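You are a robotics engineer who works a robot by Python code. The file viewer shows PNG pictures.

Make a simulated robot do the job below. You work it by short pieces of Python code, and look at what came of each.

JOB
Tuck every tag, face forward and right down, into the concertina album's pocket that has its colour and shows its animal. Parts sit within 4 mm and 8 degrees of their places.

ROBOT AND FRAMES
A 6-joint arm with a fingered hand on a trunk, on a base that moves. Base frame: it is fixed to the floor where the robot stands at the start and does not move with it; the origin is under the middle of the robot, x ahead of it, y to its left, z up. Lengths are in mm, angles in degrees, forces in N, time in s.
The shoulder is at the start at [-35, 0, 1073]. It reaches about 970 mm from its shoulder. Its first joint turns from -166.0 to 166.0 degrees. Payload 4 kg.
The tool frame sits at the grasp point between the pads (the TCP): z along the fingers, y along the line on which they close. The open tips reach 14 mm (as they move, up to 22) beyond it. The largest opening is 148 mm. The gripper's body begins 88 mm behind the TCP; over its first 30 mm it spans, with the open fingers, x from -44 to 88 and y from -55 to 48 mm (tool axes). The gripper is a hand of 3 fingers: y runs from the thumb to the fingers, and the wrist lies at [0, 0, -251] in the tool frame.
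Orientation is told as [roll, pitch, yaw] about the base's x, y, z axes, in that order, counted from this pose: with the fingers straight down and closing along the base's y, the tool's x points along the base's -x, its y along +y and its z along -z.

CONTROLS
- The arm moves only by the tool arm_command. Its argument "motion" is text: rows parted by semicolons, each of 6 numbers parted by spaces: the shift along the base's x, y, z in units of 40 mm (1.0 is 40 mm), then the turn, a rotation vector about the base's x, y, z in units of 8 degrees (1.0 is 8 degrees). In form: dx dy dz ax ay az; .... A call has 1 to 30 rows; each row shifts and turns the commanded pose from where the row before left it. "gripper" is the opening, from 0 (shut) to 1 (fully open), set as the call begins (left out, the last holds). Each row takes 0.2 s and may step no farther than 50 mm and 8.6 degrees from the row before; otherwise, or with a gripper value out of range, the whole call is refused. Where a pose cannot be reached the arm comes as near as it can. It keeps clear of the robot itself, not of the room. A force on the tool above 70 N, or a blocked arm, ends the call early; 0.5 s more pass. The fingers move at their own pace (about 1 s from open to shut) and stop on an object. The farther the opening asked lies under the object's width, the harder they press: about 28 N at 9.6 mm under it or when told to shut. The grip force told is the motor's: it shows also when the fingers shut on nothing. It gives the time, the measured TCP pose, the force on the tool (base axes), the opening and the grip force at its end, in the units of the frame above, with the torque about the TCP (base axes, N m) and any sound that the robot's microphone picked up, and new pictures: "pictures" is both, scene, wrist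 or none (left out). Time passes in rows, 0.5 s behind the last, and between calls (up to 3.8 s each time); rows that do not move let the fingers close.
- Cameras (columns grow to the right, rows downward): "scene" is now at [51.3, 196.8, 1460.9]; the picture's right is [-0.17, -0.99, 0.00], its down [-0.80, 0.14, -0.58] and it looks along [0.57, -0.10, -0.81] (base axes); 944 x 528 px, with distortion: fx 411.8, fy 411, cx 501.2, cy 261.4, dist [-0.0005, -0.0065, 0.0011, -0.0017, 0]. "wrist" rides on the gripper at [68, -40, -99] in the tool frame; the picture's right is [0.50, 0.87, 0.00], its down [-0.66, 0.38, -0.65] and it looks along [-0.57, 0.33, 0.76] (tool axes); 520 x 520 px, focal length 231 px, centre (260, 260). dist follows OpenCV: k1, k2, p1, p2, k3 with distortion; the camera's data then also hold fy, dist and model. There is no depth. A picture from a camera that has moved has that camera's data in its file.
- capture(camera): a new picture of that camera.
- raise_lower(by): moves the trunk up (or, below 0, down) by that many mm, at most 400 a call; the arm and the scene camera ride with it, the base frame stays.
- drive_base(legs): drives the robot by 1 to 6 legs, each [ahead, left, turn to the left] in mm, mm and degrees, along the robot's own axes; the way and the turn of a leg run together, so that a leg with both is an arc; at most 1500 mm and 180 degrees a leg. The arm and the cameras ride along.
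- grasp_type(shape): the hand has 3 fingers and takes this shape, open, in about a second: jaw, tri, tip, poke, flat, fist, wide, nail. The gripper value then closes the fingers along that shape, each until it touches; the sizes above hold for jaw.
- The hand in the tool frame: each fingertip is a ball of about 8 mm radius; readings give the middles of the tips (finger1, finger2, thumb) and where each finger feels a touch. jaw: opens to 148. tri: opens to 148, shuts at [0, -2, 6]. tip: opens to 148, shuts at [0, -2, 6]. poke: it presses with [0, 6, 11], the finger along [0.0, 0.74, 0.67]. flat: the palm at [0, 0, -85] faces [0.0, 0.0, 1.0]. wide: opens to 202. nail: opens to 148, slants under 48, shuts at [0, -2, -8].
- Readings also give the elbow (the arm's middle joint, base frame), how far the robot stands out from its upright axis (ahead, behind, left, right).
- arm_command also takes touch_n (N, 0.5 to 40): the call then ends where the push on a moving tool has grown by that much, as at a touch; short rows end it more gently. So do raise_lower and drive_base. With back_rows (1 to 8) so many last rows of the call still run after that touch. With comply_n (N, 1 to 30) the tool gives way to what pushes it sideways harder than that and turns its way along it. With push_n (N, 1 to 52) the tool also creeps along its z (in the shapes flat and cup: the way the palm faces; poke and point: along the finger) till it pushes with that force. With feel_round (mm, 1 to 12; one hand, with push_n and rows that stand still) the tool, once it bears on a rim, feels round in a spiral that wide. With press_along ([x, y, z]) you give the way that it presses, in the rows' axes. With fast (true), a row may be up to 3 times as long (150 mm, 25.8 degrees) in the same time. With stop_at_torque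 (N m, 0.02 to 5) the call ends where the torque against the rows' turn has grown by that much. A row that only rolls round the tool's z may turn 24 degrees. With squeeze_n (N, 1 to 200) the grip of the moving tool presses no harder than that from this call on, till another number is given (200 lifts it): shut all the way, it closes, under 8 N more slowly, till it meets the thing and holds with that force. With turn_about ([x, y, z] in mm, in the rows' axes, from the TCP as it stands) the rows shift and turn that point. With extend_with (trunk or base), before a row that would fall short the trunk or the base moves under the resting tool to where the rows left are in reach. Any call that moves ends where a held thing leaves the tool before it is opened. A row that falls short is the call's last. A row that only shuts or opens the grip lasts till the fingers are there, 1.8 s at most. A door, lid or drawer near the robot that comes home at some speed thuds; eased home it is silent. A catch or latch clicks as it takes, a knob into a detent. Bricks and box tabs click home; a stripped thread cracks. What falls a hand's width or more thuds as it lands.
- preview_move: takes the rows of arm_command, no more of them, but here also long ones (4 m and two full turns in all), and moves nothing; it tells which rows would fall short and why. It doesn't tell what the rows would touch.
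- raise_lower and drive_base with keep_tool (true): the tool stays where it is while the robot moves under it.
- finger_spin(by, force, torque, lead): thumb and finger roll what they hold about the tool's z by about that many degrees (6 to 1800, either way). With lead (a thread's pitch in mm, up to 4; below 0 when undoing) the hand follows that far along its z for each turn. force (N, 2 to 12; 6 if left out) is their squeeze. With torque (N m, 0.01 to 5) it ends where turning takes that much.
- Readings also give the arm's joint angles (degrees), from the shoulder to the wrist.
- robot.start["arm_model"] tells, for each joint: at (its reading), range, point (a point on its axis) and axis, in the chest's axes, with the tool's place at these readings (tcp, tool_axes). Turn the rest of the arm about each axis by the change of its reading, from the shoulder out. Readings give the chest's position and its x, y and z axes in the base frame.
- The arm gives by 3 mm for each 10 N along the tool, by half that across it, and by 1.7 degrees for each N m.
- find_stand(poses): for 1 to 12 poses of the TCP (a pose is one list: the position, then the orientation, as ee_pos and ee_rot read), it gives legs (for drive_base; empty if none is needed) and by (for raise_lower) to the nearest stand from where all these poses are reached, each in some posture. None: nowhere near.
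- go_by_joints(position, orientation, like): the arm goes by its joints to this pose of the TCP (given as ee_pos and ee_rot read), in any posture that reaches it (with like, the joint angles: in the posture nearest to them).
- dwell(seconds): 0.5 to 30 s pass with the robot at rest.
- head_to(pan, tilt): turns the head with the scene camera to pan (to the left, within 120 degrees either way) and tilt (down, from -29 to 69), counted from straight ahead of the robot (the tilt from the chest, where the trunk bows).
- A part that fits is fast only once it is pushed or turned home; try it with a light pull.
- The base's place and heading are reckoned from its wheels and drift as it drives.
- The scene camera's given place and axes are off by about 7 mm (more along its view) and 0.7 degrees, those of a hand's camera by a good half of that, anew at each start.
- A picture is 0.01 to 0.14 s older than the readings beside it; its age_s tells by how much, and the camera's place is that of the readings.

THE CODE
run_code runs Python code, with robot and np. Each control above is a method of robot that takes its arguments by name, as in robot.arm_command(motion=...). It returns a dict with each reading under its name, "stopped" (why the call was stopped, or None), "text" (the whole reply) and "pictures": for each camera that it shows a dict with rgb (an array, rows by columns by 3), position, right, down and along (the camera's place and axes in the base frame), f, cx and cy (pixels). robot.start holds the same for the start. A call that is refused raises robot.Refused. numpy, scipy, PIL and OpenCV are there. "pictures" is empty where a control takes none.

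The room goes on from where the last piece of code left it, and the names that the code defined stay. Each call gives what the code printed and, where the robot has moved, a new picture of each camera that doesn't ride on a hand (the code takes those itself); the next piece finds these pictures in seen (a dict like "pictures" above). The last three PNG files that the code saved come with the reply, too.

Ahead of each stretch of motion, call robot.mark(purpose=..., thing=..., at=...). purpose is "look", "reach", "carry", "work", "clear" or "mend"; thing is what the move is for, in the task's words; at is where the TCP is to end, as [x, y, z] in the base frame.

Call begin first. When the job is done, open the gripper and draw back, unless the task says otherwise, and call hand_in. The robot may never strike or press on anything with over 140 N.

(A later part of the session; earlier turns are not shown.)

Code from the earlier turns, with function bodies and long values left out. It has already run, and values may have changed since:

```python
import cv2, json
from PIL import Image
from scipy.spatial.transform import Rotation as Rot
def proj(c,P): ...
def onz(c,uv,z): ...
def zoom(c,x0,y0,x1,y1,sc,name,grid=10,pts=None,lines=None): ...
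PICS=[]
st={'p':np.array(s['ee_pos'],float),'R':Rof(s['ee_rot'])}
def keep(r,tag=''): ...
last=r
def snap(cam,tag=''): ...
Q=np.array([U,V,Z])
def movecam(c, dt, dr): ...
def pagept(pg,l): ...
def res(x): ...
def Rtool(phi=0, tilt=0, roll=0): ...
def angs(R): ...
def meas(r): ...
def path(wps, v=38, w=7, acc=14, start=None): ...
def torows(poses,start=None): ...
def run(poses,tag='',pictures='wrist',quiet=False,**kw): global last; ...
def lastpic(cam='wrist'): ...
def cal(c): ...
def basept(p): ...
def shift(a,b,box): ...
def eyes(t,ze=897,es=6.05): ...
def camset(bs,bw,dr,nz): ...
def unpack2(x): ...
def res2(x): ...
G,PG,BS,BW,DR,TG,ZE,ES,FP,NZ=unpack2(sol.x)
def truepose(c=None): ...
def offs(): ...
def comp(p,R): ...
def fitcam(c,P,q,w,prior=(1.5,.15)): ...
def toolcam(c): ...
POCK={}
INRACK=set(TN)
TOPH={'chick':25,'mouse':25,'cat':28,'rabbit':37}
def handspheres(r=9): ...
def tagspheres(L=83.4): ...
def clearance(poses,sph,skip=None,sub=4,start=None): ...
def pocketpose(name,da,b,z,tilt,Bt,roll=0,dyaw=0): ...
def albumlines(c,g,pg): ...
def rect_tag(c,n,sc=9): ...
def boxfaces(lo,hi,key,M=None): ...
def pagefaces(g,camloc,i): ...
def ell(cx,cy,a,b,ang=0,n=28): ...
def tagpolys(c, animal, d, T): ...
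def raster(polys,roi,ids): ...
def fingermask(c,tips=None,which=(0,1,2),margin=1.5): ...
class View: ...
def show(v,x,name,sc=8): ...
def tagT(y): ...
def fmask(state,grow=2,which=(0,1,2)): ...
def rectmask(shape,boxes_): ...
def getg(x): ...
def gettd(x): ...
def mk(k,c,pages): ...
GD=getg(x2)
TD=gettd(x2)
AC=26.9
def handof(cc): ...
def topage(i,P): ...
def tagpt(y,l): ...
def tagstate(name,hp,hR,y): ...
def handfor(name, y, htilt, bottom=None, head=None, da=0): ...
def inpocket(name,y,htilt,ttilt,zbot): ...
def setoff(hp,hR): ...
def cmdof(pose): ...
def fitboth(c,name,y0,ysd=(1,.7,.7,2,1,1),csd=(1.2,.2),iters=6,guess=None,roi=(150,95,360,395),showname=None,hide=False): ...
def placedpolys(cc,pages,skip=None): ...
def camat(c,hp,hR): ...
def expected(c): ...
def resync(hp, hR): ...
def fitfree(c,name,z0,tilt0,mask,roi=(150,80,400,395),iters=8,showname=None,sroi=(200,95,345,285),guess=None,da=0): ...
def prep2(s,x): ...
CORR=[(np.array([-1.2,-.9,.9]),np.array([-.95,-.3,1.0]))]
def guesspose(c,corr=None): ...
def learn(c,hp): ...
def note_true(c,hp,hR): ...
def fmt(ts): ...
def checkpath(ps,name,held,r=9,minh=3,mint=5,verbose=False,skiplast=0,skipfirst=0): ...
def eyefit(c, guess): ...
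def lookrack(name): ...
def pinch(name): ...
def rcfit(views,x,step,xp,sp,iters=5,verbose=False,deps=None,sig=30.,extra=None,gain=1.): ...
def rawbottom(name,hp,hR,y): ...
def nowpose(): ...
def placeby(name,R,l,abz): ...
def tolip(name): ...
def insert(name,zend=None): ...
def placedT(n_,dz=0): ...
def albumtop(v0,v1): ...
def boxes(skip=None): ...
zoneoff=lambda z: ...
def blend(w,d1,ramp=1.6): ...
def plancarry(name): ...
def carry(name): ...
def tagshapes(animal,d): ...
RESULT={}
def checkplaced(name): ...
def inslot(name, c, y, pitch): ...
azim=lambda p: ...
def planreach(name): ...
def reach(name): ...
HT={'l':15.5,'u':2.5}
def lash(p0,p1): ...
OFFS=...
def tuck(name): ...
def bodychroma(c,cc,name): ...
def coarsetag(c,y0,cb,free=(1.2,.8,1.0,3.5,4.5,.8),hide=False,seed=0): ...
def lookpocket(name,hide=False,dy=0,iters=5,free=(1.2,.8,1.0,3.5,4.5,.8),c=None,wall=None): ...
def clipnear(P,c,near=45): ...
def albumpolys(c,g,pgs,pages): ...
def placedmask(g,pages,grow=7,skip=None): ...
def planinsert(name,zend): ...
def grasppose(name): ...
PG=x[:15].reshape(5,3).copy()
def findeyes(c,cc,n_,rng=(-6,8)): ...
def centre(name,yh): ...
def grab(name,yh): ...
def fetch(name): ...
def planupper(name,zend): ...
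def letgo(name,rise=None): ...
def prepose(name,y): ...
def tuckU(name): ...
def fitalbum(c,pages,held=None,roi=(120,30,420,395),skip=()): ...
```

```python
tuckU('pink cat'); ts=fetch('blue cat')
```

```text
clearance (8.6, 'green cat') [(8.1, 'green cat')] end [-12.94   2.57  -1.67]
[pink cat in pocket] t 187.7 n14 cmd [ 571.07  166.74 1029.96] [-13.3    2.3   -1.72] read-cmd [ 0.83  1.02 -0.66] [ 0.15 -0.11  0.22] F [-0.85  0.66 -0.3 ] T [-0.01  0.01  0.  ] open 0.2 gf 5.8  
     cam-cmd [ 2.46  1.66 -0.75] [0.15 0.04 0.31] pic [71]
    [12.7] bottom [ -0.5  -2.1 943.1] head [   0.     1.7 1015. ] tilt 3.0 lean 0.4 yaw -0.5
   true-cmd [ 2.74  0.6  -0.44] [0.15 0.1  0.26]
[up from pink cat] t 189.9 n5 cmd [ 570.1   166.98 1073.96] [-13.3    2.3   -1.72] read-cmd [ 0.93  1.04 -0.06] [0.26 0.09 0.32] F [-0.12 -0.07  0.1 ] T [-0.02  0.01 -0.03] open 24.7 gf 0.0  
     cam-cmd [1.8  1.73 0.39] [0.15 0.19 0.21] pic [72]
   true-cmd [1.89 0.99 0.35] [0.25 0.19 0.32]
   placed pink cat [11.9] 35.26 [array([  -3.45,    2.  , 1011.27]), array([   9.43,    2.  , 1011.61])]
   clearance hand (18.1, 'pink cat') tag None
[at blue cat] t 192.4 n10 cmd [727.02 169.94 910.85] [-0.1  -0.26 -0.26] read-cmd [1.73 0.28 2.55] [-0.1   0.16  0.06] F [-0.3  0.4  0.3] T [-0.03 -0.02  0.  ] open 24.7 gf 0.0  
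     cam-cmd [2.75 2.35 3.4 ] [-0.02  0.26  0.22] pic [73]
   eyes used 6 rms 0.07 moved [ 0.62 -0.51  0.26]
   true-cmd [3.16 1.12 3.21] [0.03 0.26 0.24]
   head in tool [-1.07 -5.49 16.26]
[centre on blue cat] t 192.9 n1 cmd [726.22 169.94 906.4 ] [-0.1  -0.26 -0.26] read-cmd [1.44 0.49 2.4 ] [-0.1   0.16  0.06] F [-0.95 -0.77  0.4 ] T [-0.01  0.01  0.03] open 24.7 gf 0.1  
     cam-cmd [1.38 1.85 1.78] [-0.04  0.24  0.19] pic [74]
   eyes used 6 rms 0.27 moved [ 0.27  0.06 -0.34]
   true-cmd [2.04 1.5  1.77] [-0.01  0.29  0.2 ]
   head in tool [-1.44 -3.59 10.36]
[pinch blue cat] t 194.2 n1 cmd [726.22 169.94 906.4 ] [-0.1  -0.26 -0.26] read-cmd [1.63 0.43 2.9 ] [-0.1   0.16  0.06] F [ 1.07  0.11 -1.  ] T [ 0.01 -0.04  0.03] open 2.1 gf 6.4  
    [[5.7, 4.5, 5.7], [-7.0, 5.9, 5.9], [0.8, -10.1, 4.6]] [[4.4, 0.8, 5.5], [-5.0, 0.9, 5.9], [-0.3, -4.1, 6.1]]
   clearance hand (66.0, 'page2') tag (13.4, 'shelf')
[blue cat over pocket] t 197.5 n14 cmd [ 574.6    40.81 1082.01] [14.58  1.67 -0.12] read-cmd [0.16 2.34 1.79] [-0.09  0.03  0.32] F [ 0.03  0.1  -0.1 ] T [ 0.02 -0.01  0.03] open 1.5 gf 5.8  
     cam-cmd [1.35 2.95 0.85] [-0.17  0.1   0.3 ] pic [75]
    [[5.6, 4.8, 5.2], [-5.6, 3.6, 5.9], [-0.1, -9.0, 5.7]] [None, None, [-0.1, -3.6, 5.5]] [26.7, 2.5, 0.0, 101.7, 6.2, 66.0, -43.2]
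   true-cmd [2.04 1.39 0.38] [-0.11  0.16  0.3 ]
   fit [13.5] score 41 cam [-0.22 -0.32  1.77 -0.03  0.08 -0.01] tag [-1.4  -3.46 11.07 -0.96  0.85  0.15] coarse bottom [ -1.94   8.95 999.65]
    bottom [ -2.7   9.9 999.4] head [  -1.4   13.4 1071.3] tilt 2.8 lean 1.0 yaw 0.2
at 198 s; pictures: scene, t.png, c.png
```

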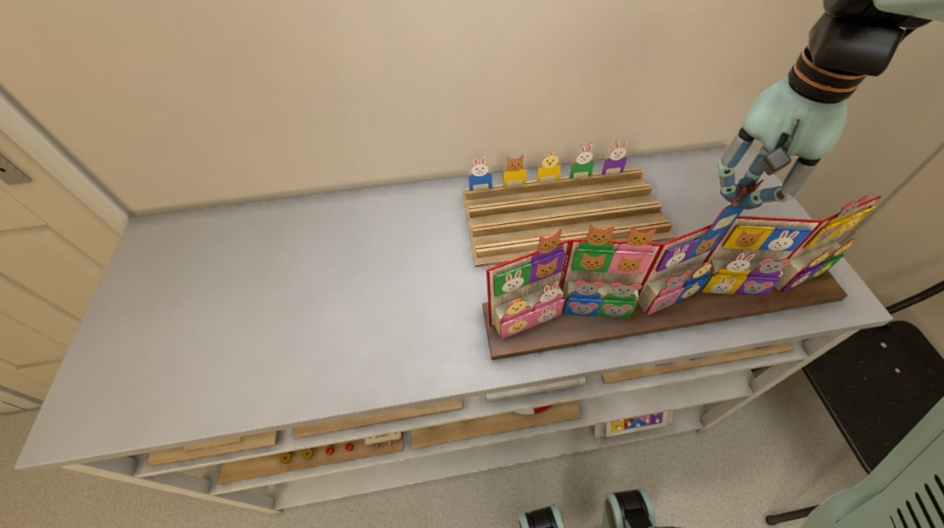

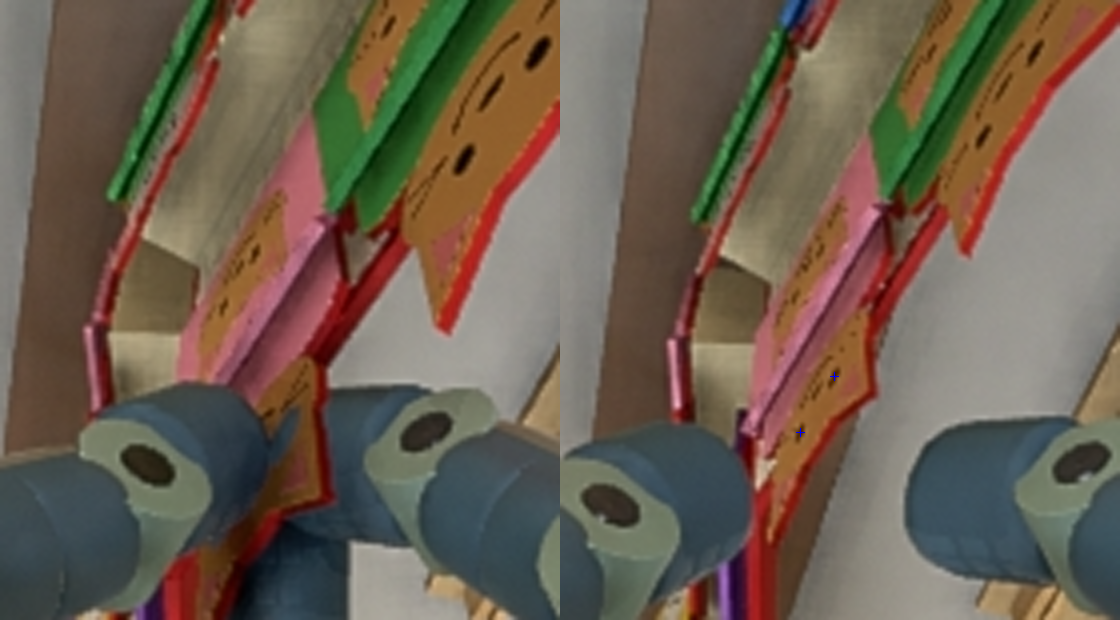

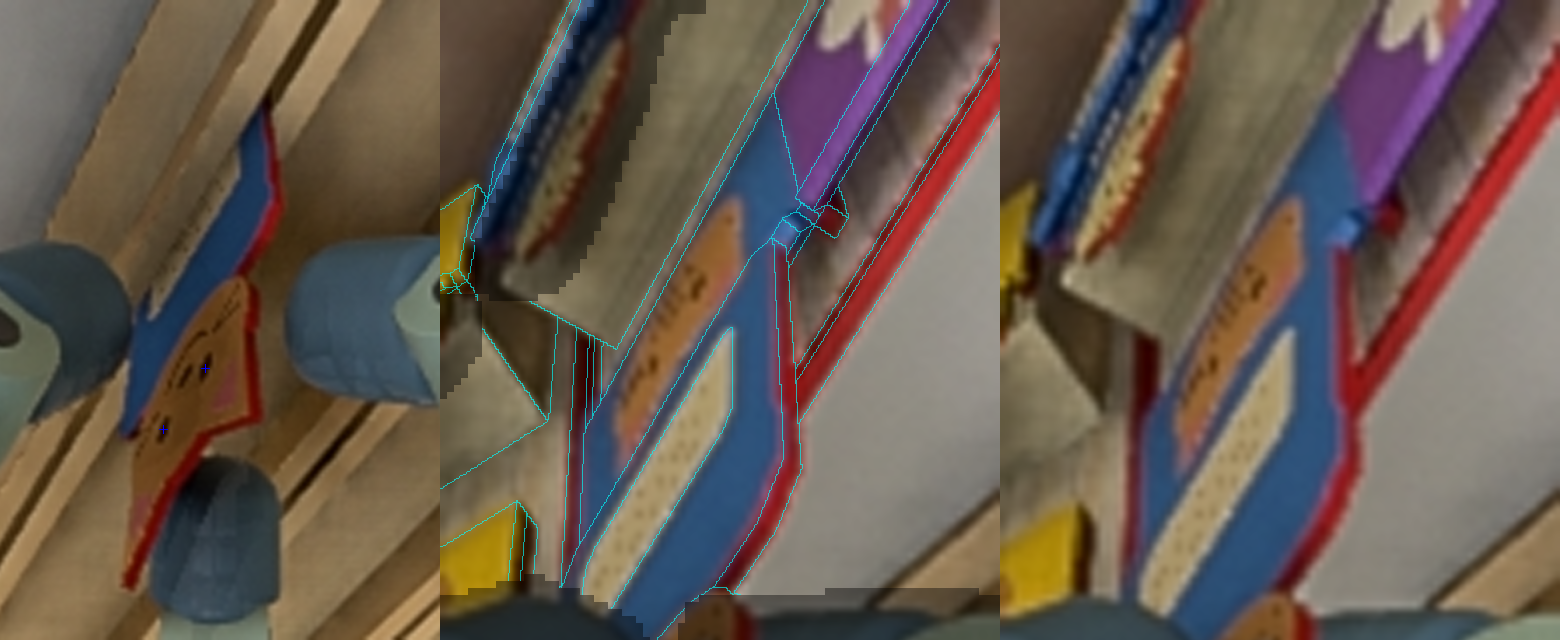

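```python
tuckU('blue cat')
import inspect
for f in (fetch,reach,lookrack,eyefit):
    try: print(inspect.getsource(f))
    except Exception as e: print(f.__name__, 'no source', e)
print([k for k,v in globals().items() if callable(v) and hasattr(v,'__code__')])
```

```text
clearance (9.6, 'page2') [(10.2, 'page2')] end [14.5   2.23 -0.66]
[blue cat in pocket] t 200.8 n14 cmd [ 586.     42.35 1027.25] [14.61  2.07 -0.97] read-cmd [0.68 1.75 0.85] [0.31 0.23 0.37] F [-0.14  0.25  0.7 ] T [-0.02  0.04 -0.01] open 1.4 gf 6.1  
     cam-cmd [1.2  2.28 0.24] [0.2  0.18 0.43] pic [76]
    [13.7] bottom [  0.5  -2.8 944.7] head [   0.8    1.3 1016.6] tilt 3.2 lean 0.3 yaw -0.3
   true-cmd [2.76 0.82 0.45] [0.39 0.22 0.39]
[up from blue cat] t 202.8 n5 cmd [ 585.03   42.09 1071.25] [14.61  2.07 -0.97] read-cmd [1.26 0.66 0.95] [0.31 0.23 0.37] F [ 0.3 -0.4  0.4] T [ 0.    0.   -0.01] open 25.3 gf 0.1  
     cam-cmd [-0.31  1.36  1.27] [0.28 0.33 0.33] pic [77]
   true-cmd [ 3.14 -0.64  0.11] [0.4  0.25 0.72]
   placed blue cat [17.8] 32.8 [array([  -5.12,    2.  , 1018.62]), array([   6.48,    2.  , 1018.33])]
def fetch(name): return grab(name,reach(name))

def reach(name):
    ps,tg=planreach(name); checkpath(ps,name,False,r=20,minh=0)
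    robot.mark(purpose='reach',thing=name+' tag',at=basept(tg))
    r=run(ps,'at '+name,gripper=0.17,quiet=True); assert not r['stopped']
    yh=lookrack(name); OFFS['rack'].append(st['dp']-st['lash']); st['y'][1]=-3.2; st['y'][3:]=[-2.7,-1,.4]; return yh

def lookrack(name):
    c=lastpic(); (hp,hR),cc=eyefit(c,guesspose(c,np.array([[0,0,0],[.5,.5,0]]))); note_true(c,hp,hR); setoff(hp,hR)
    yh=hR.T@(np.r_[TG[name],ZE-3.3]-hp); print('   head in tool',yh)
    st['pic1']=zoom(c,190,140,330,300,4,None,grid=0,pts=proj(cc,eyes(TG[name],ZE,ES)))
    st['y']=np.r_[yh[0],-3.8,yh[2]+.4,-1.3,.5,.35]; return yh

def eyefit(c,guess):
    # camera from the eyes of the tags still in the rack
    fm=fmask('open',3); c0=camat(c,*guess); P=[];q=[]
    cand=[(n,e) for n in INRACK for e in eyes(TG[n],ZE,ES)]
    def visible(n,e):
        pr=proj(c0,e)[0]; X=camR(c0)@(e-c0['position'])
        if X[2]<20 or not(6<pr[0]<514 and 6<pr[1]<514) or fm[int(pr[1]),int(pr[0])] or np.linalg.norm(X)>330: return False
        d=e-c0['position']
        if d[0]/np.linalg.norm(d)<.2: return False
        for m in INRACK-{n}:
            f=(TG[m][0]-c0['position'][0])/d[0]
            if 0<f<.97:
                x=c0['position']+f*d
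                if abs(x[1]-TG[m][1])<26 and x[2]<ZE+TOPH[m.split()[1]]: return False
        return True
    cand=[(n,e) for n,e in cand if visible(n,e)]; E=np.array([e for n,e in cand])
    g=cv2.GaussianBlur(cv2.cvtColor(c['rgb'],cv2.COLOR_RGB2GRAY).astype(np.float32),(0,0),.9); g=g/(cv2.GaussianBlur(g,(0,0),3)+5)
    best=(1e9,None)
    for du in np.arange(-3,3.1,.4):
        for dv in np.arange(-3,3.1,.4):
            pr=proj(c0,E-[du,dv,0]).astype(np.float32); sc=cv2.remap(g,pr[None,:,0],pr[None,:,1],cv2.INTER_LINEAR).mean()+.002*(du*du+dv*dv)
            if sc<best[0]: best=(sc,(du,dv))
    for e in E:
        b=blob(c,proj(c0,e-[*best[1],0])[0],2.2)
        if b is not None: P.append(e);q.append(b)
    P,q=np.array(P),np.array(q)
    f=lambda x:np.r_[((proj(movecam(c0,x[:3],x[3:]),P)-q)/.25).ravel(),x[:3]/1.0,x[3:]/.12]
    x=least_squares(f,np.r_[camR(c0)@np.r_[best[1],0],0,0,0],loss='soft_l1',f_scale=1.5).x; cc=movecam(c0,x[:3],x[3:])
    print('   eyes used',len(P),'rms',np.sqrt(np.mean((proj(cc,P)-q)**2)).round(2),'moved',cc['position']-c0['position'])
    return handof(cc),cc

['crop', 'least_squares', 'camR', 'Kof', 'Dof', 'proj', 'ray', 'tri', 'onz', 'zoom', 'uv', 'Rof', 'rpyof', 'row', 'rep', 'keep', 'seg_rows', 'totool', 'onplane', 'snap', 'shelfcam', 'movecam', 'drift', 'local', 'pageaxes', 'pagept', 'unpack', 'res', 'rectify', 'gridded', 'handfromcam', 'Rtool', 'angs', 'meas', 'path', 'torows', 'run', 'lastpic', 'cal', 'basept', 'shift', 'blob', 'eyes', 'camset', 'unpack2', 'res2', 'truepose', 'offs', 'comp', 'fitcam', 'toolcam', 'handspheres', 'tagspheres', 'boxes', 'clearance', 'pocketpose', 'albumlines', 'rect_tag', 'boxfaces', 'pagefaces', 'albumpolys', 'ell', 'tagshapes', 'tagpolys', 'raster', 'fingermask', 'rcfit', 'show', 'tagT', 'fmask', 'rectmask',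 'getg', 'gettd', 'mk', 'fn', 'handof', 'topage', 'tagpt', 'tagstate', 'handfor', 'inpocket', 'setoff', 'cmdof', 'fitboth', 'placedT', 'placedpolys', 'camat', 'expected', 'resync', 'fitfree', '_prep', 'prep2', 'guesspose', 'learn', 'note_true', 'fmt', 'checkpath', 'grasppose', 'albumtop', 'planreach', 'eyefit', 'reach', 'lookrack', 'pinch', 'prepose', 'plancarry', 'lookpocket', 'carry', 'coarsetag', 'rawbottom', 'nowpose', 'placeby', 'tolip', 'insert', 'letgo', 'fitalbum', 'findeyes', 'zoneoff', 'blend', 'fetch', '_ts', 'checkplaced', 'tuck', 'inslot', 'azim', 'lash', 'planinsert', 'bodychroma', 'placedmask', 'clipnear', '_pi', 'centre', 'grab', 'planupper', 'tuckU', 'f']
at 203 s; pictures: scene, t.png
```

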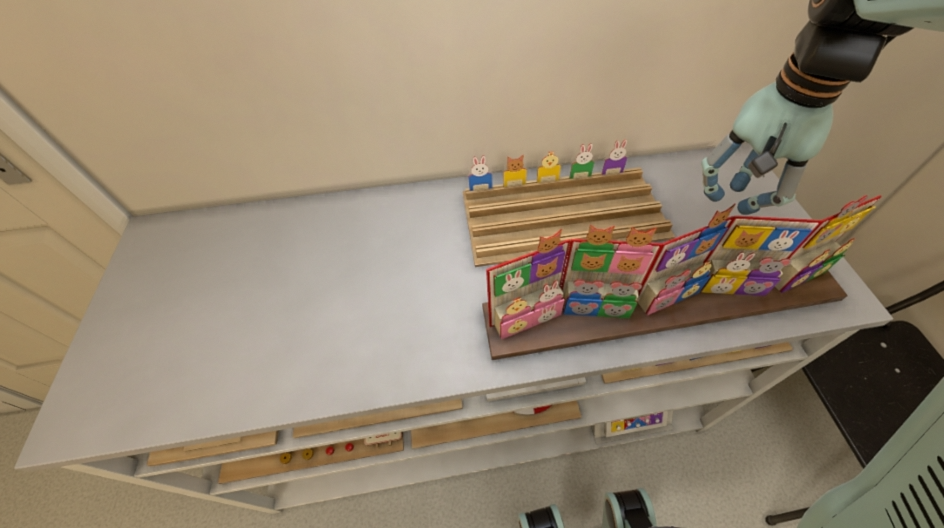

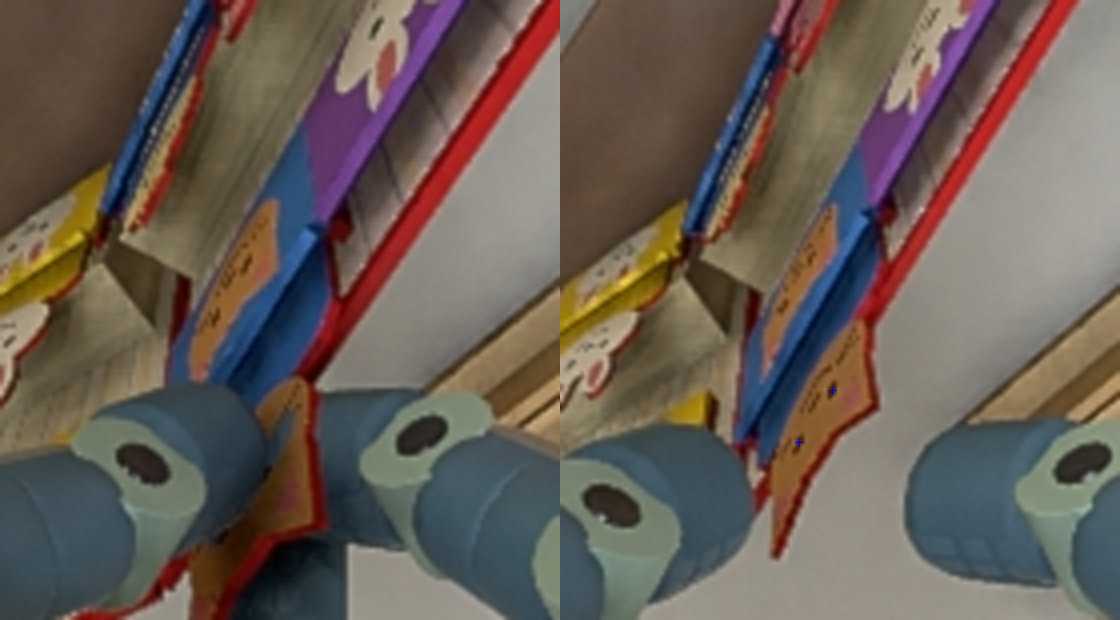

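```python
print(last['text']); print(st.keys()); print(st['p'],angs(st['R']),st['dp'],Rot.from_matrix(st['dR']).as_rotvec(degrees=True)); print({k:v[-3:] for k,v in OFFS.items()}); print(CORR[-3:]); print(INRACK, {n:TG[n] for n in INRACK}); print(PG); print(GD,TD,ZE,ES,TOPH,AC,HT); print({n:POCK[n] for n in INRACK})
print(seen.keys(), {k:v for k,v in seen['scene'].items() if k!='rgb'})
```

```text
time: 202.8
ee_pos: [551.8, 202.7, 1072.2]
ee_rot: [2.3, -0.6, -59.1]
ft_force: [0.4, -0.3, 0.4]
ft_torque: [0.0, 0.0, -0.01]
opening: 25.3
gripper_force: 0.1
shape: jaw
fingertips: [[17.0, 9.9, 6.8], [-18.1, 10.2, 5.5], [0.1, -21.8, 6.2]]
joint angles: [25.7, 3.8, 0.0, 101.7, 5.8, 63.8, -42.5]
elbow: [217.7, 260.2, 1430.0]
joints allow a turn about the tool's z of: [210.0, -130.0]
trunk travel left (down, up): [-225.0, 92.0]
robot x, y, heading: [124.7, 263.2, 16.3]
stands out: [438.0, 302.0, 346.0, 260.0]
chest position: [66.3, 245.5, 1077.0]
chest axes: [[0.9467, 0.2743, -0.1686], [-0.2783, 0.9605, 0.0], [0.1619, 0.047, 0.9857]]
head pan, tilt: [-9.9, 54.3]
dict_keys(['p', 'R', 'dp', 'dR', 'pic1', 'y', 'pic2', 'ts', 'err', 'pic3', 'lash'])
[ 585.03   42.09 1071.25] [14.61  2.07 -0.97] [ 3.14 -0.64  0.11] [ 0.76 -0.05  0.42]
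{'rack': [array([ 0.79,  0.57, -2.04]), array([2.55, 0.55, 0.39]), array([3.16, 1.12, 3.21])], 'pocket': [array([2.36, 0.08, 0.19]), array([2.54, 0.63, 1.05]), array([2.04, 1.39, 0.38])]}
[(array([ 0.69, -1.56, -0.47]), array([ 1.88, -0.94, -1.41])), (array([ 1.56, -1.46,  0.2 ]), array([ 2.08, -0.93, -0.4 ])), (array([ 3.46, -2.  , -1.15]), array([ 1.88, -1.3 , -0.84]))]
{'purple rabbit', 'green rabbit', 'yellow cat', 'yellow chick', 'blue rabbit'} {'purple rabbit': array([881.43,  62.6 ]), 'green rabbit': array([881.37, 134.8 ]), 'yellow cat': array([880.64, 278.83]), 'yellow chick': array([880.93, 206.85]), 'blue rabbit': array([880.55, 351.02])}
[[ 579.06  318.43   14.52]
 [ 580.19  193.34  -13.49]
 [ 581.32   68.31   14.57]
 [ 582.44  -56.88  -13.49]
 [ 583.92 -181.82   14.85]]
{'Wp': np.float64(63.69133724116684), 'Zt': np.float64(1003.222699724225), 'Wb': np.float64(55.2077841502137), 'bb': np.float64(21.931295269580257), 'zk': np.float64(896.6670642111583), 'zb': np.float64(839.862082226455), 'Wk': np.float64(54.89743758324566), 'gs': np.float64(2.971039696830858), 'tp': np.float64(2.4127663488355324), 'H': np.float64(47.11843565502655), 'zub': np.float64(937.5091910392848), 'ws': np.float64(2.256401245019526), 'wm': np.float64(1.3103772951067931), 'll': np.float64(6.407173682638481), 'la': np.float64(20.901822482949797), 'ins': np.float64(3.418672306917142), 'pt': np.float64(2.6266584744120016), 'zlb': np.float64(838.4754394286076), 'hs': 0.0} {'L': 72.0, 't': np.float64(1.6461031637513726), 'lt': 38.5, 'lb': 62.3, 'W': 24.0} 901.1049015578412 5.989189063429797 {'chick': 25, 'mouse': 25, 'cat': 28, 'rabbit': 37} 26.9 {'l': 15.5, 'u': 2.0}
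{'purple rabbit': (2, 'u', -1), 'green rabbit': (0, 'u', -1), 'yellow cat': (3, 'u', -1), 'yellow chick': (4, 'u', 1), 'blue rabbit': (3, 'u', 1)}
dict_keys(['scene']) {'position': array([ 122.9,  467. , 1460.9]), 'right': array([ 0.11, -0.99,  0.  ]), 'down': array([-0.81, -0.09, -0.58]), 'along': array([ 0.58,  0.06, -0.81]), 'f': 411.8, 'cx': 501.2, 'cy': 261.4, 'fy': 411.0, 'dist': array([-0.  , -0.01,  0.  , -0.  ,  0.  ]), 'model': 'radial', 'age_s': 0.036}
at 203 s; pictures: none, as the robot has not moved
```

```python
ims=[]
for idx in (73,77):
    c=PICS[idx]; cc=camat(c,*c['true'])
    pts=np.array([[u,v,822] for u in (938,960) for v in np.arange(-100,500,40)])
    ims.append(zoom(c,0,0,520,520,2,None,grid=0,pts=[p for p in proj(cc,pts) if 0<p[0]<520 and 0<p[1]<520]))
Image.fromarray(np.hstack(ims)).save('a.png')
s=snap('scene'); cs=cal(s)
pts=np.array([[u,v,822] for u in (938,960) for v in np.arange(-100,900,50)])
Image.fromarray(zoom(s,350,110,750,280,4,None,grid=0,pts=proj(cs,pts))).save('b.png')
for n in INRACK:
    ps,tg=planreach(n); print(n,robot.preview_move(motion=torows(ps))['text'][:400])
```

```text
purple rabbit would fall short: row 9, 10 (row 9: the arm is stretched; short by 28.0 mm and 0.0 degrees; no clear posture reaches the last pose from here; it does with the base 100.0 mm ahead and 0.0 to the left; it does with the tool turned by [8.0, -29.0, 0.0] degrees about the base axes; with extend_with the robot looks for a place from which the rows are in reach)
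fingertips at the last pose, as now bent (
green rabbit would fall short: row 9, 10 (row 9: the arm is stretched; short by 7.0 mm and 0.0 degrees; the last pose is in reach with the trunk moved by 50.0 mm; with extend_with the robot looks for a place from which the rows are in reach)
fingertips at the last pose, as now bent (base frame): [[819.0, 393.0, 903.0], [829.0, 359.0, 904.0], [794.0, 368.0, 903.0]]
yellow cat would fall short: row 11, 12 (row 11: the arm is stretched; short by 8.0 mm and 0.0 degrees; the last pose is in reach with the trunk moved by 50.0 mm; with extend_with the robot looks for a place from which the rows are in reach)
fingertips at the last pose, as now bent (base frame): [[778.0, 531.0, 903.0], [789.0, 498.0, 903.0], [753.0, 506.0, 903.0]]
yellow chick would fall short: row 10, 11 (row 10: the arm is stretched; short by 6.0 mm and 0.0 degrees; the last pose is in reach with the trunk moved by 50.0 mm; with extend_with the robot looks for a place from which the rows are in reach)
fingertips at the last pose, as now bent (base frame): [[798.0, 462.0, 903.0], [809.0, 429.0, 904.0], [773.0, 437.0, 903.0]]
blue rabbit would fall short: row 12, 13 (row 12: the arm is stretched; short by 20.0 mm and 0.0 degrees; the last pose is in reach with the trunk moved by 50.0 mm; with extend_with the robot looks for a place from which the rows are in reach)
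fingertips at the last pose, as now bent (base frame): [[758.0, 601.0, 903.0], [769.0, 567.0, 903.0], [733.0, 576.0, 903.0]]
at 203 s; pictures: scene, b.png
```

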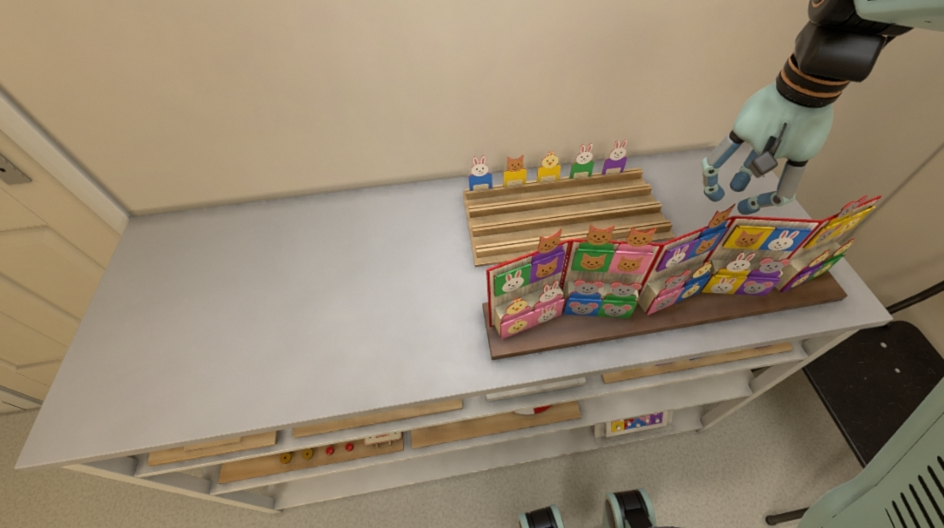

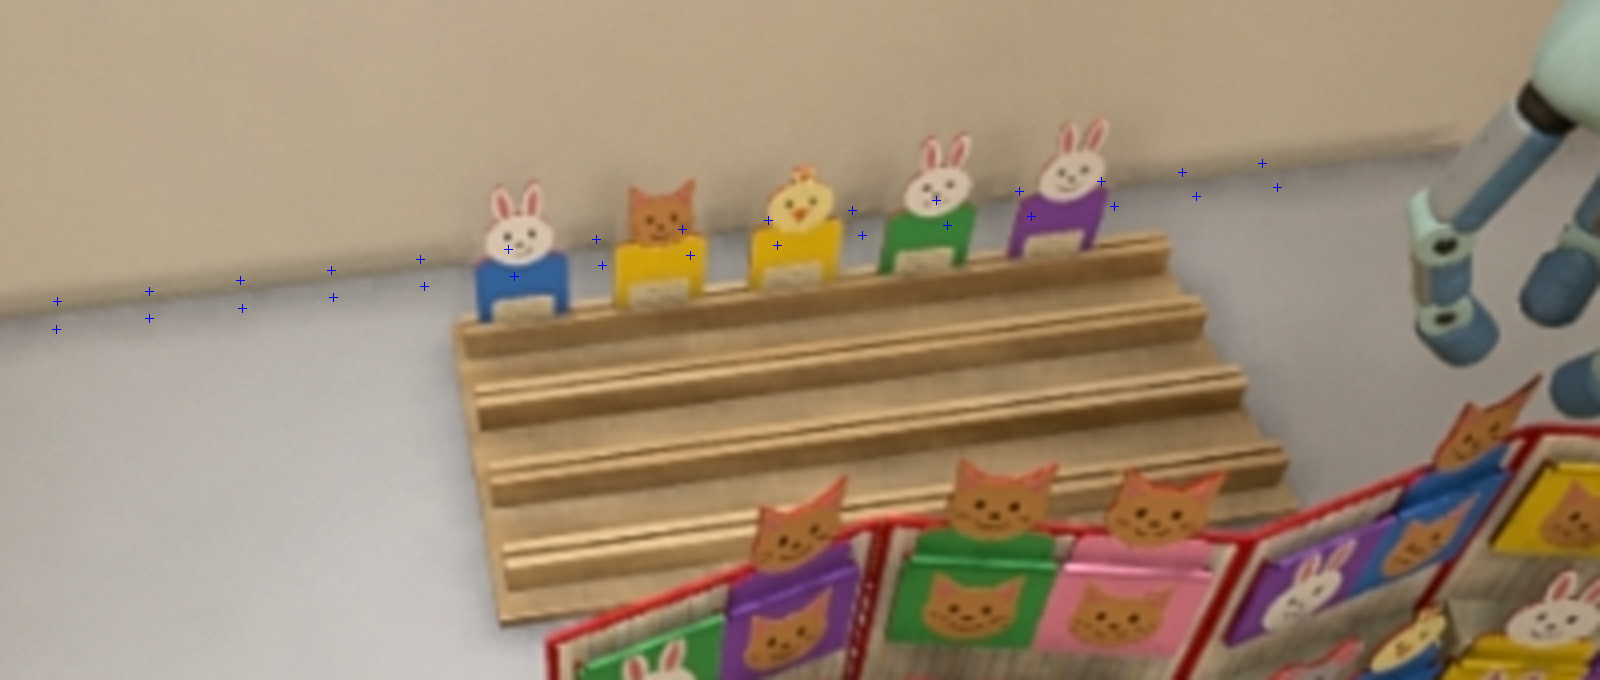

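View a.png

```text
The path a.png is not an absolute path, it should start with `/`. Maybe you meant /a.png?
```

```python
import os; print(os.getcwd())
for px,z in (((628,490),120),((628,490),60),((540,507),120),((700,432),0),((280,510),0),((500,455),0)):
    print(px,z,onz(cs,px,z))
Image.fromarray(np.hstack(ims)).save('a.png')
print(Q@np.r_[last['robot x, y, heading'][:2],0])
print(clearance([(nowpose()[0]+[d,0,0],nowpose()[1]) for d in range(0,61,10)],handspheres(20),start=nowpose()))
```

```text
/workdir/runs/start0
(628, 490) 120 [350.69  30.9  120.  ]
(628, 490) 60 [355.22  13.74  60.  ]
(540, 507) 120 [352.19 287.76 120.  ]
(700, 432) 0 [ 482.95 -301.04    0.  ]
(280, 510) 0 [ 485.54 1056.      0.  ]
(500, 455) 0 [526.04 372.78   0.  ]
[192.42 218.63   0.  ]
[(14.9, 'blue cat'), (12.5, 'blue cat'), (11.6, 'blue cat'), (11.6, 'blue cat'), (14.6, 'blue cat'), (20.6, 'blue cat'), (27.5, 'blue cat')]
at 203 s; pictures: none, as the robot has not moved
```

View /workdir/runs/start0/a.png

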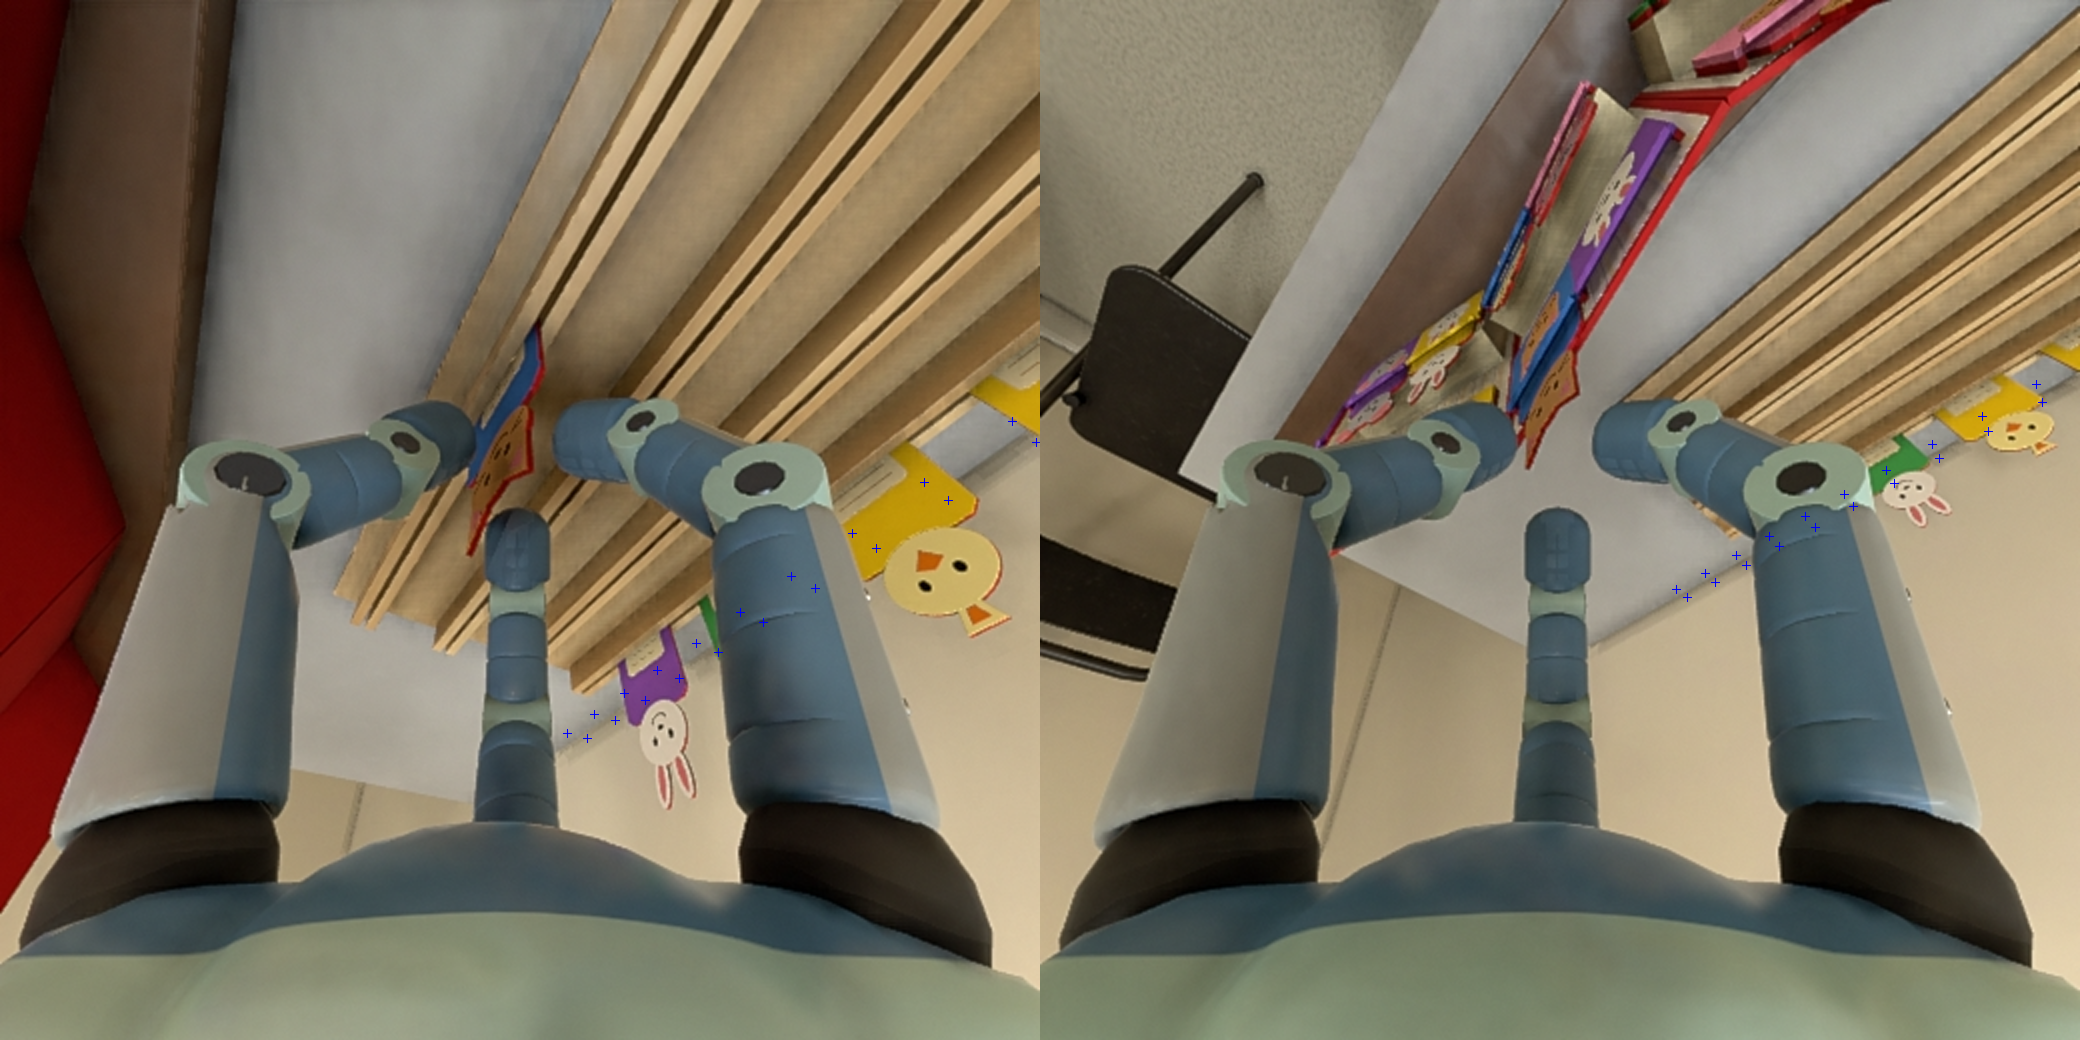

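```python
src=inspect.getsource(boxes).replace('[938,-2000,0]','[950,-2000,0]'); exec(src)
pre=dict(last); pre_pose=nowpose(); pre_cmd=(st['p'].copy(),st['R'].copy()); s0=s; w0=PICS[77]
robot.mark(purpose='reach',thing='yellow chick tag',at=basept(grasppose('yellow chick')[0]))
r=robot.drive_base(legs=[[55,0,0]]); last=r; keep(r,'drive'); print(r['text'])
s1=snap('scene'); w1=snap('wrist')
print(meas(pre)[0],meas(r)[0],angs(meas(pre)[1]),angs(meas(r)[1]))
Image.fromarray(zoom(w1,0,0,520,520,2,None,grid=0)).save('a.png')
```

```text
time: 205.5
ee_pos: [573.3, 209.0, 1071.3]
ee_rot: [2.3, -0.6, -59.1]
ft_force: [0.4, 1.2, 0.2]
ft_torque: [-0.01, -0.02, -0.01]
opening: 25.3
gripper_force: 0.0
shape: jaw
fingertips: [[17.0, 9.9, 6.8], [-18.1, 10.2, 5.5], [0.1, -21.8, 6.2]]
joint angles: [25.7, 3.8, 0.0, 101.7, 5.8, 63.8, -42.5]
elbow: [238.9, 267.6, 1426.9]
trunk travel left (down, up): [-225.0, 92.0]
robot x, y, heading: [151.3, 273.8, 16.2]
stands out: [438.0, 302.0, 345.0, 260.0]
chest position: [90.4, 252.2, 1079.0]
chest axes: [[0.9467, 0.2744, -0.1686], [-0.2784, 0.9605, 0.0], [0.1619, 0.0469, 0.9857]]
head pan, tilt: [-9.9, 54.3]
stops so far: 1
stopped in leg 1: the robot was blocked (the scanner: something stands in the base's way); the commanded pose is now the measured one
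[ 586.3    42.75 1072.2 ] [ 608.7    42.88 1071.3 ] [14.92  2.3  -0.6 ] [14.92  2.3  -0.6 ]
at 206 s; pictures: scene, a.png
```

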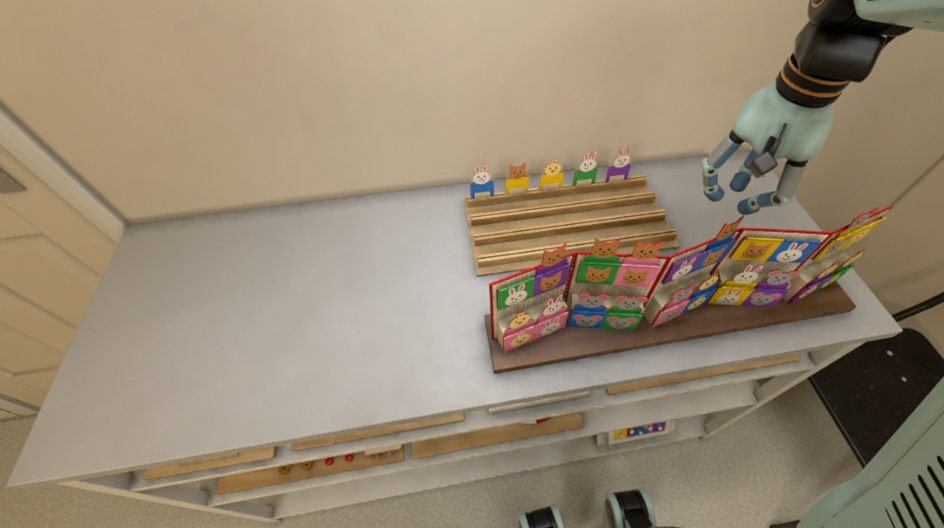

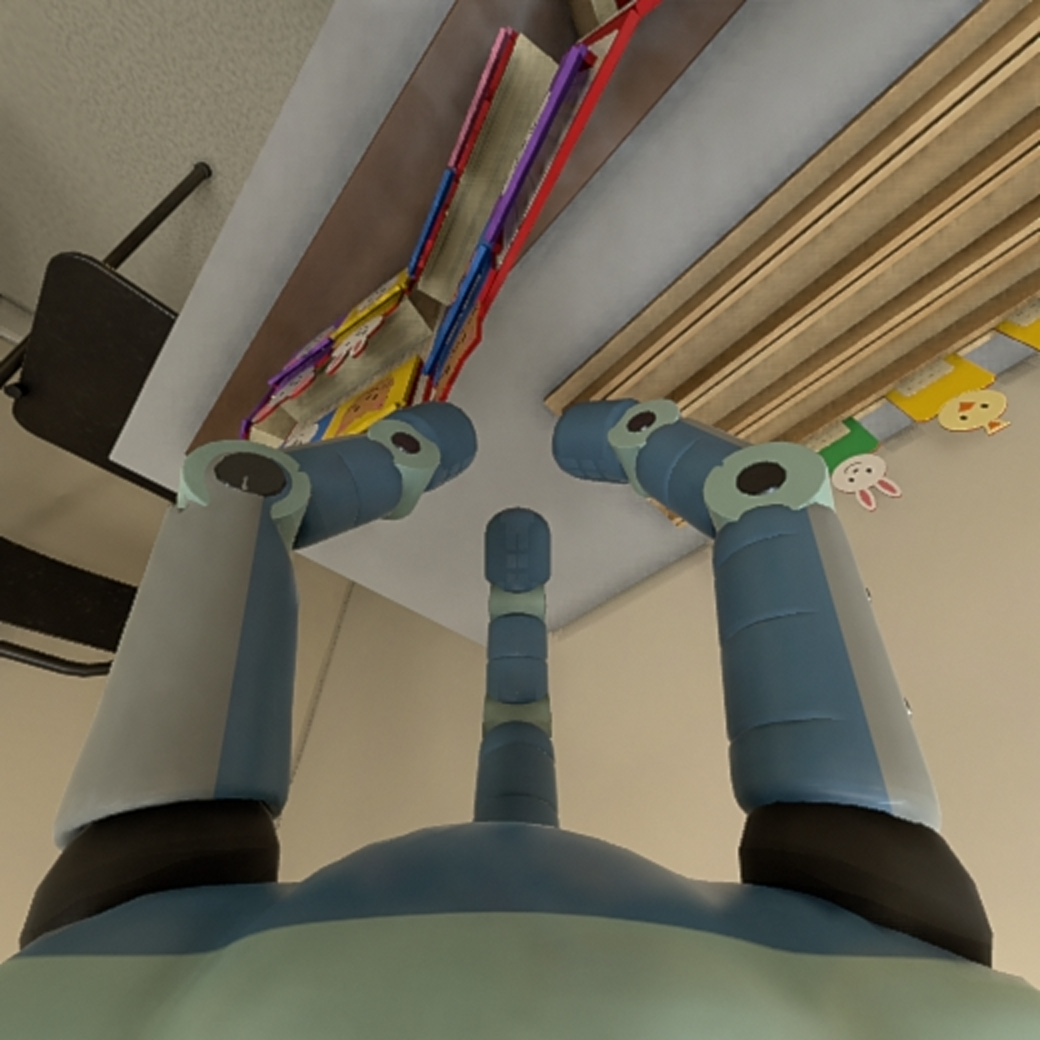

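```python
print('cam guess',truepose(w0)[0],truepose(w1)[0],'read',Q@w0['ee_pos'],Q@w1['ee_pos'])
print('scene pos',cal(s0)['position'],cal(s1)['position'])
CORR_old=list(CORR)
cc,er=fitalbum(w1,[1,2,3],None,roi=(110,5,400,395)); hp,hR=handof(cc); print(er,hp,angs(hR),'before',w0['true'][0],angs(w0['true'][1]))
g=camat(w1,*guesspose(w1,np.mean(CORR[-2:],axis=0))); print('guess',handof(g)[0])
# scene-camera check: map the old picture onto the new by the planes of shelf top and chair seat
def warp(z,box):
    x0,y0,x1,y1=box; X,Y=np.meshgrid(np.arange(x0,x1),np.arange(y0,y1)); a,b=cal(s1),cal(s0)
    P=np.array([onz(a,(x,y),z) for x,y in zip(X[::8,::8].ravel(),Y[::8,::8].ravel())]); q=proj(b,P)
    H,_=cv2.findHomography(np.c_[X[::8,::8].ravel(),Y[::8,::8].ravel()].astype(float),q)
    im=cv2.warpPerspective(s0['rgb'],H,(944,528),flags=cv2.INTER_LINEAR|cv2.WARP_INVERSE_MAP); return im
A=warp(450,(780,300,944,480)); B=warp(835,(440,150,700,280)); C=warp(0,(600,400,900,528))
big=lambda im,b,k:cv2.resize(im[b[1]:b[3],b[0]:b[2]],None,fx=k,fy=k,interpolation=cv2.INTER_CUBIC)
print('shift chair',shift({'rgb':A},s1,(805,335,880,420)),'rack',shift({'rgb':B},s1,(460,200,660,240)))
b=(560,280,944,528); Image.fromarray(np.hstack([big(s0['rgb'],b,2.5),big(s1['rgb'],b,2.5)])).save('b.png')
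E=np.array([e for n in INRACK for e in eyes(TG[n],ZE,ES)]); pr=proj(cc,E)
Image.fromarray(np.hstack([zoom(w1,380,150,520,290,5,None,grid=0,pts=[p for p in pr if 380<p[0]<520]),zoom(s1,440,130,650,235,5,None,grid=0,pts=proj(cal(s1),E))[:700].repeat(1,0) if 0 else np.zeros((700,10,3),np.uint8)])).save('a.png')
```

```text
cam guess [ 584.72   43.45 1072.52] [ 609.21   43.11 1072.35] read [ 586.3    42.75 1072.2 ] [ 608.7    42.88 1071.3 ]
scene pos [ 249.93  412.3  1454.09] [ 273.25  412.38 1454.09]
[11.1] [ 610.37   42.48 1071.79] [14.85  2.56 -0.5 ] before [ 588.18   41.46 1071.36] [15.01  2.32 -0.24]
guess [ 611.2    41.57 1071.28]
shift chair [0.99 2.64] rack [ 0.38 -0.13]
at 206 s; pictures: b.png, a.png
```

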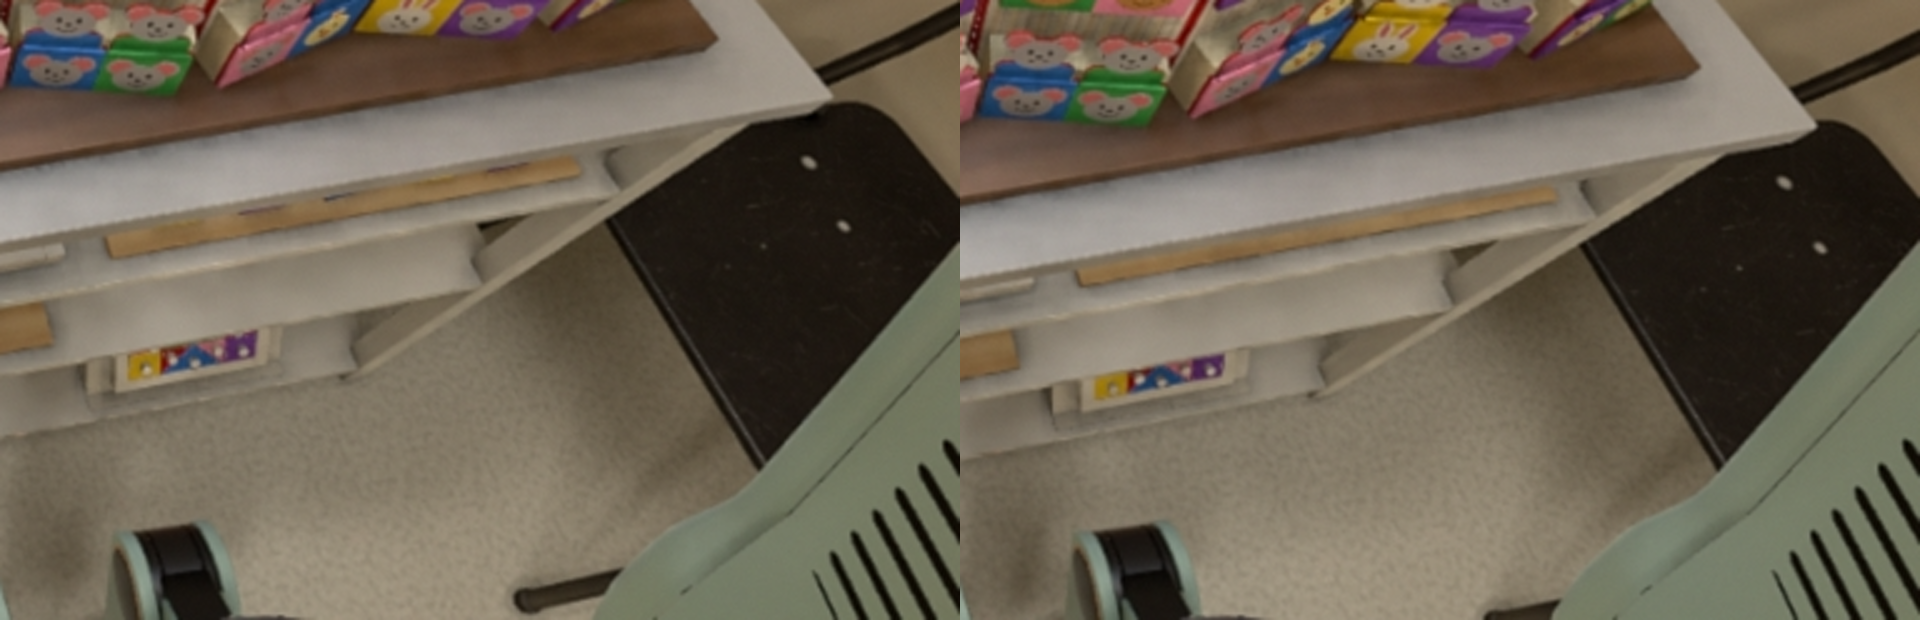

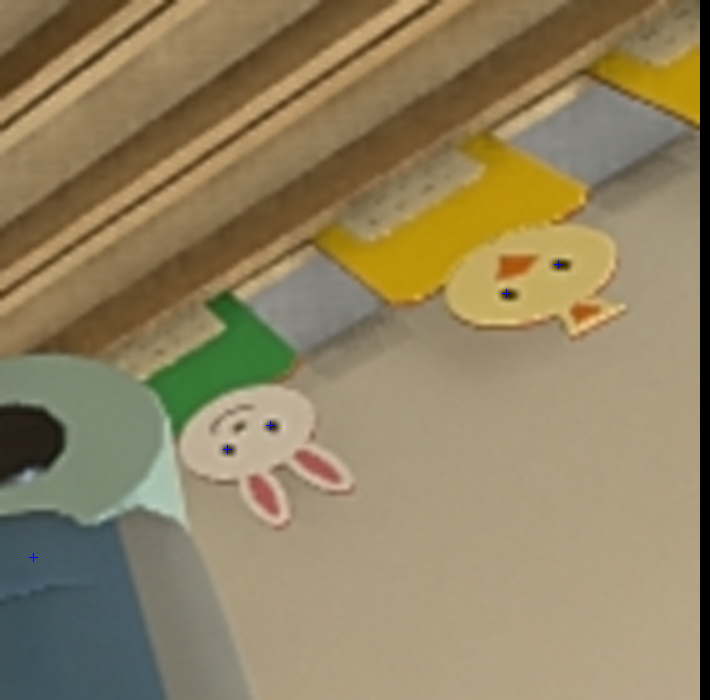

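```python
for a,b in (((883.2,344.8),(889.6,353.2)),((897.2,370.4),(904,379.2))):
    print(onz(cal(s0),a,450),onz(cal(s1),b,450))
print('leg',onz(cal(s0),(770,520),10))
learn(w1,hp); w1['true']=(hp,hR); st['p'],st['R']=meas(last); setoff(hp,hR); print(st['dp'],Rot.from_matrix(st['dR']).as_rotvec(degrees=True))
for n in INRACK:
    ps,tg=planreach(n); print(n,robot.preview_move(motion=torows(ps))['text'][:330].replace('\n',' | '))
    for extra in (5,10,15,20):
        ps2=ps+[(ps[-1][0]+[extra,0,0],ps[-1][1])]
        if not robot.preview_move(motion=torows(ps2))['text'].startswith('every row'): print('   margin <',extra); break
am=robot.start['arm_model']; print(am)
```

```text
[ 533.   -658.59  450.  ] [ 532.21 -658.57  450.  ]
[ 463.81 -645.05  450.  ] [ 463.6  -645.56  450.  ]
leg [ 210.3  -392.62   10.  ]
[ 1.67 -0.4   0.49] [ 0.17 -0.23 -0.07]
purple rabbit would fall short: row 9 (row 9: the arm is stretched; short by 21.0 mm and 0.0 degrees; another posture of the arm reaches the last pose; with extend_with the robot looks for a place from which the rows are in reach) | fingertips at the last pose, as now bent (base frame): [[838.0, 323.0, 904.0], [848.0, 289.0, 904.0], [813.0, 298
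   margin < 5
green rabbit every row is in reach | fingertips at the last pose, as now bent (base frame): [[818.0, 392.0, 903.0], [829.0, 359.0, 903.0], [793.0, 367.0, 903.0]]
   margin < 15
yellow cat every row is in reach | fingertips at the last pose, as now bent (base frame): [[777.0, 530.0, 904.0], [788.0, 497.0, 904.0], [752.0, 505.0, 904.0]]
   margin < 20
yellow chick every row is in reach | fingertips at the last pose, as now bent (base frame): [[797.0, 461.0, 903.0], [808.0, 428.0, 903.0], [772.0, 436.0, 903.0]]
blue rabbit would fall short: row 12 (row 12: the arm is stretched; short by 5.0 mm and 0.0 degrees; another posture of the arm reaches the last pose; with extend_with the robot looks for a place from which the rows are in reach) | fingertips at the last pose, as now bent (base frame): [[758.0, 599.0, 903.0], [768.0, 566.0, 903.0], [733.0, 57
   margin < 5
{'at': [-20.43, -10.01, 0.0, 102.71, -3.45, 78.21, -69.13], 'range': [[-164.0, 164.0], [-84.0, 118.0], [0.0, 0.0], [2.0, 147.0], [-164.0, 164.0], [-115.0, 115.0], [-172.0, 172.0]], 'point': [[30.0, 0.0, -167.5], [30.0, 0.0, 0.0], [11.7, -6.8, 110.6], [4.1, -9.6, 375.3], [109.3, 29.5, 408.1], [329.3, 111.5, 397.0], [341.1, 111.5, 328.0]], 'axis': [[0.0, 0.0, -1.0], [-0.3491, 0.9371, 0.0], [0.0, 0.0, 0.0], [-0.3491, 0.9371, 0.0], [0.9361, 0.3487, -0.0471], [-0.3511, 0.9344, -0.0602], [0.1688, -0.0001, -0.9857]], 'slides': [False, False, False, False, False, False, False], 'tcp': [371.6, 111.5, 149.9], 'tool_axes': [[-0.9857, 0.0, -0.1688], [0.0, 1.0, -0.0001], [0.1688, -0.0001, -0.9857]]}
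at 206 s; pictures: scene
```

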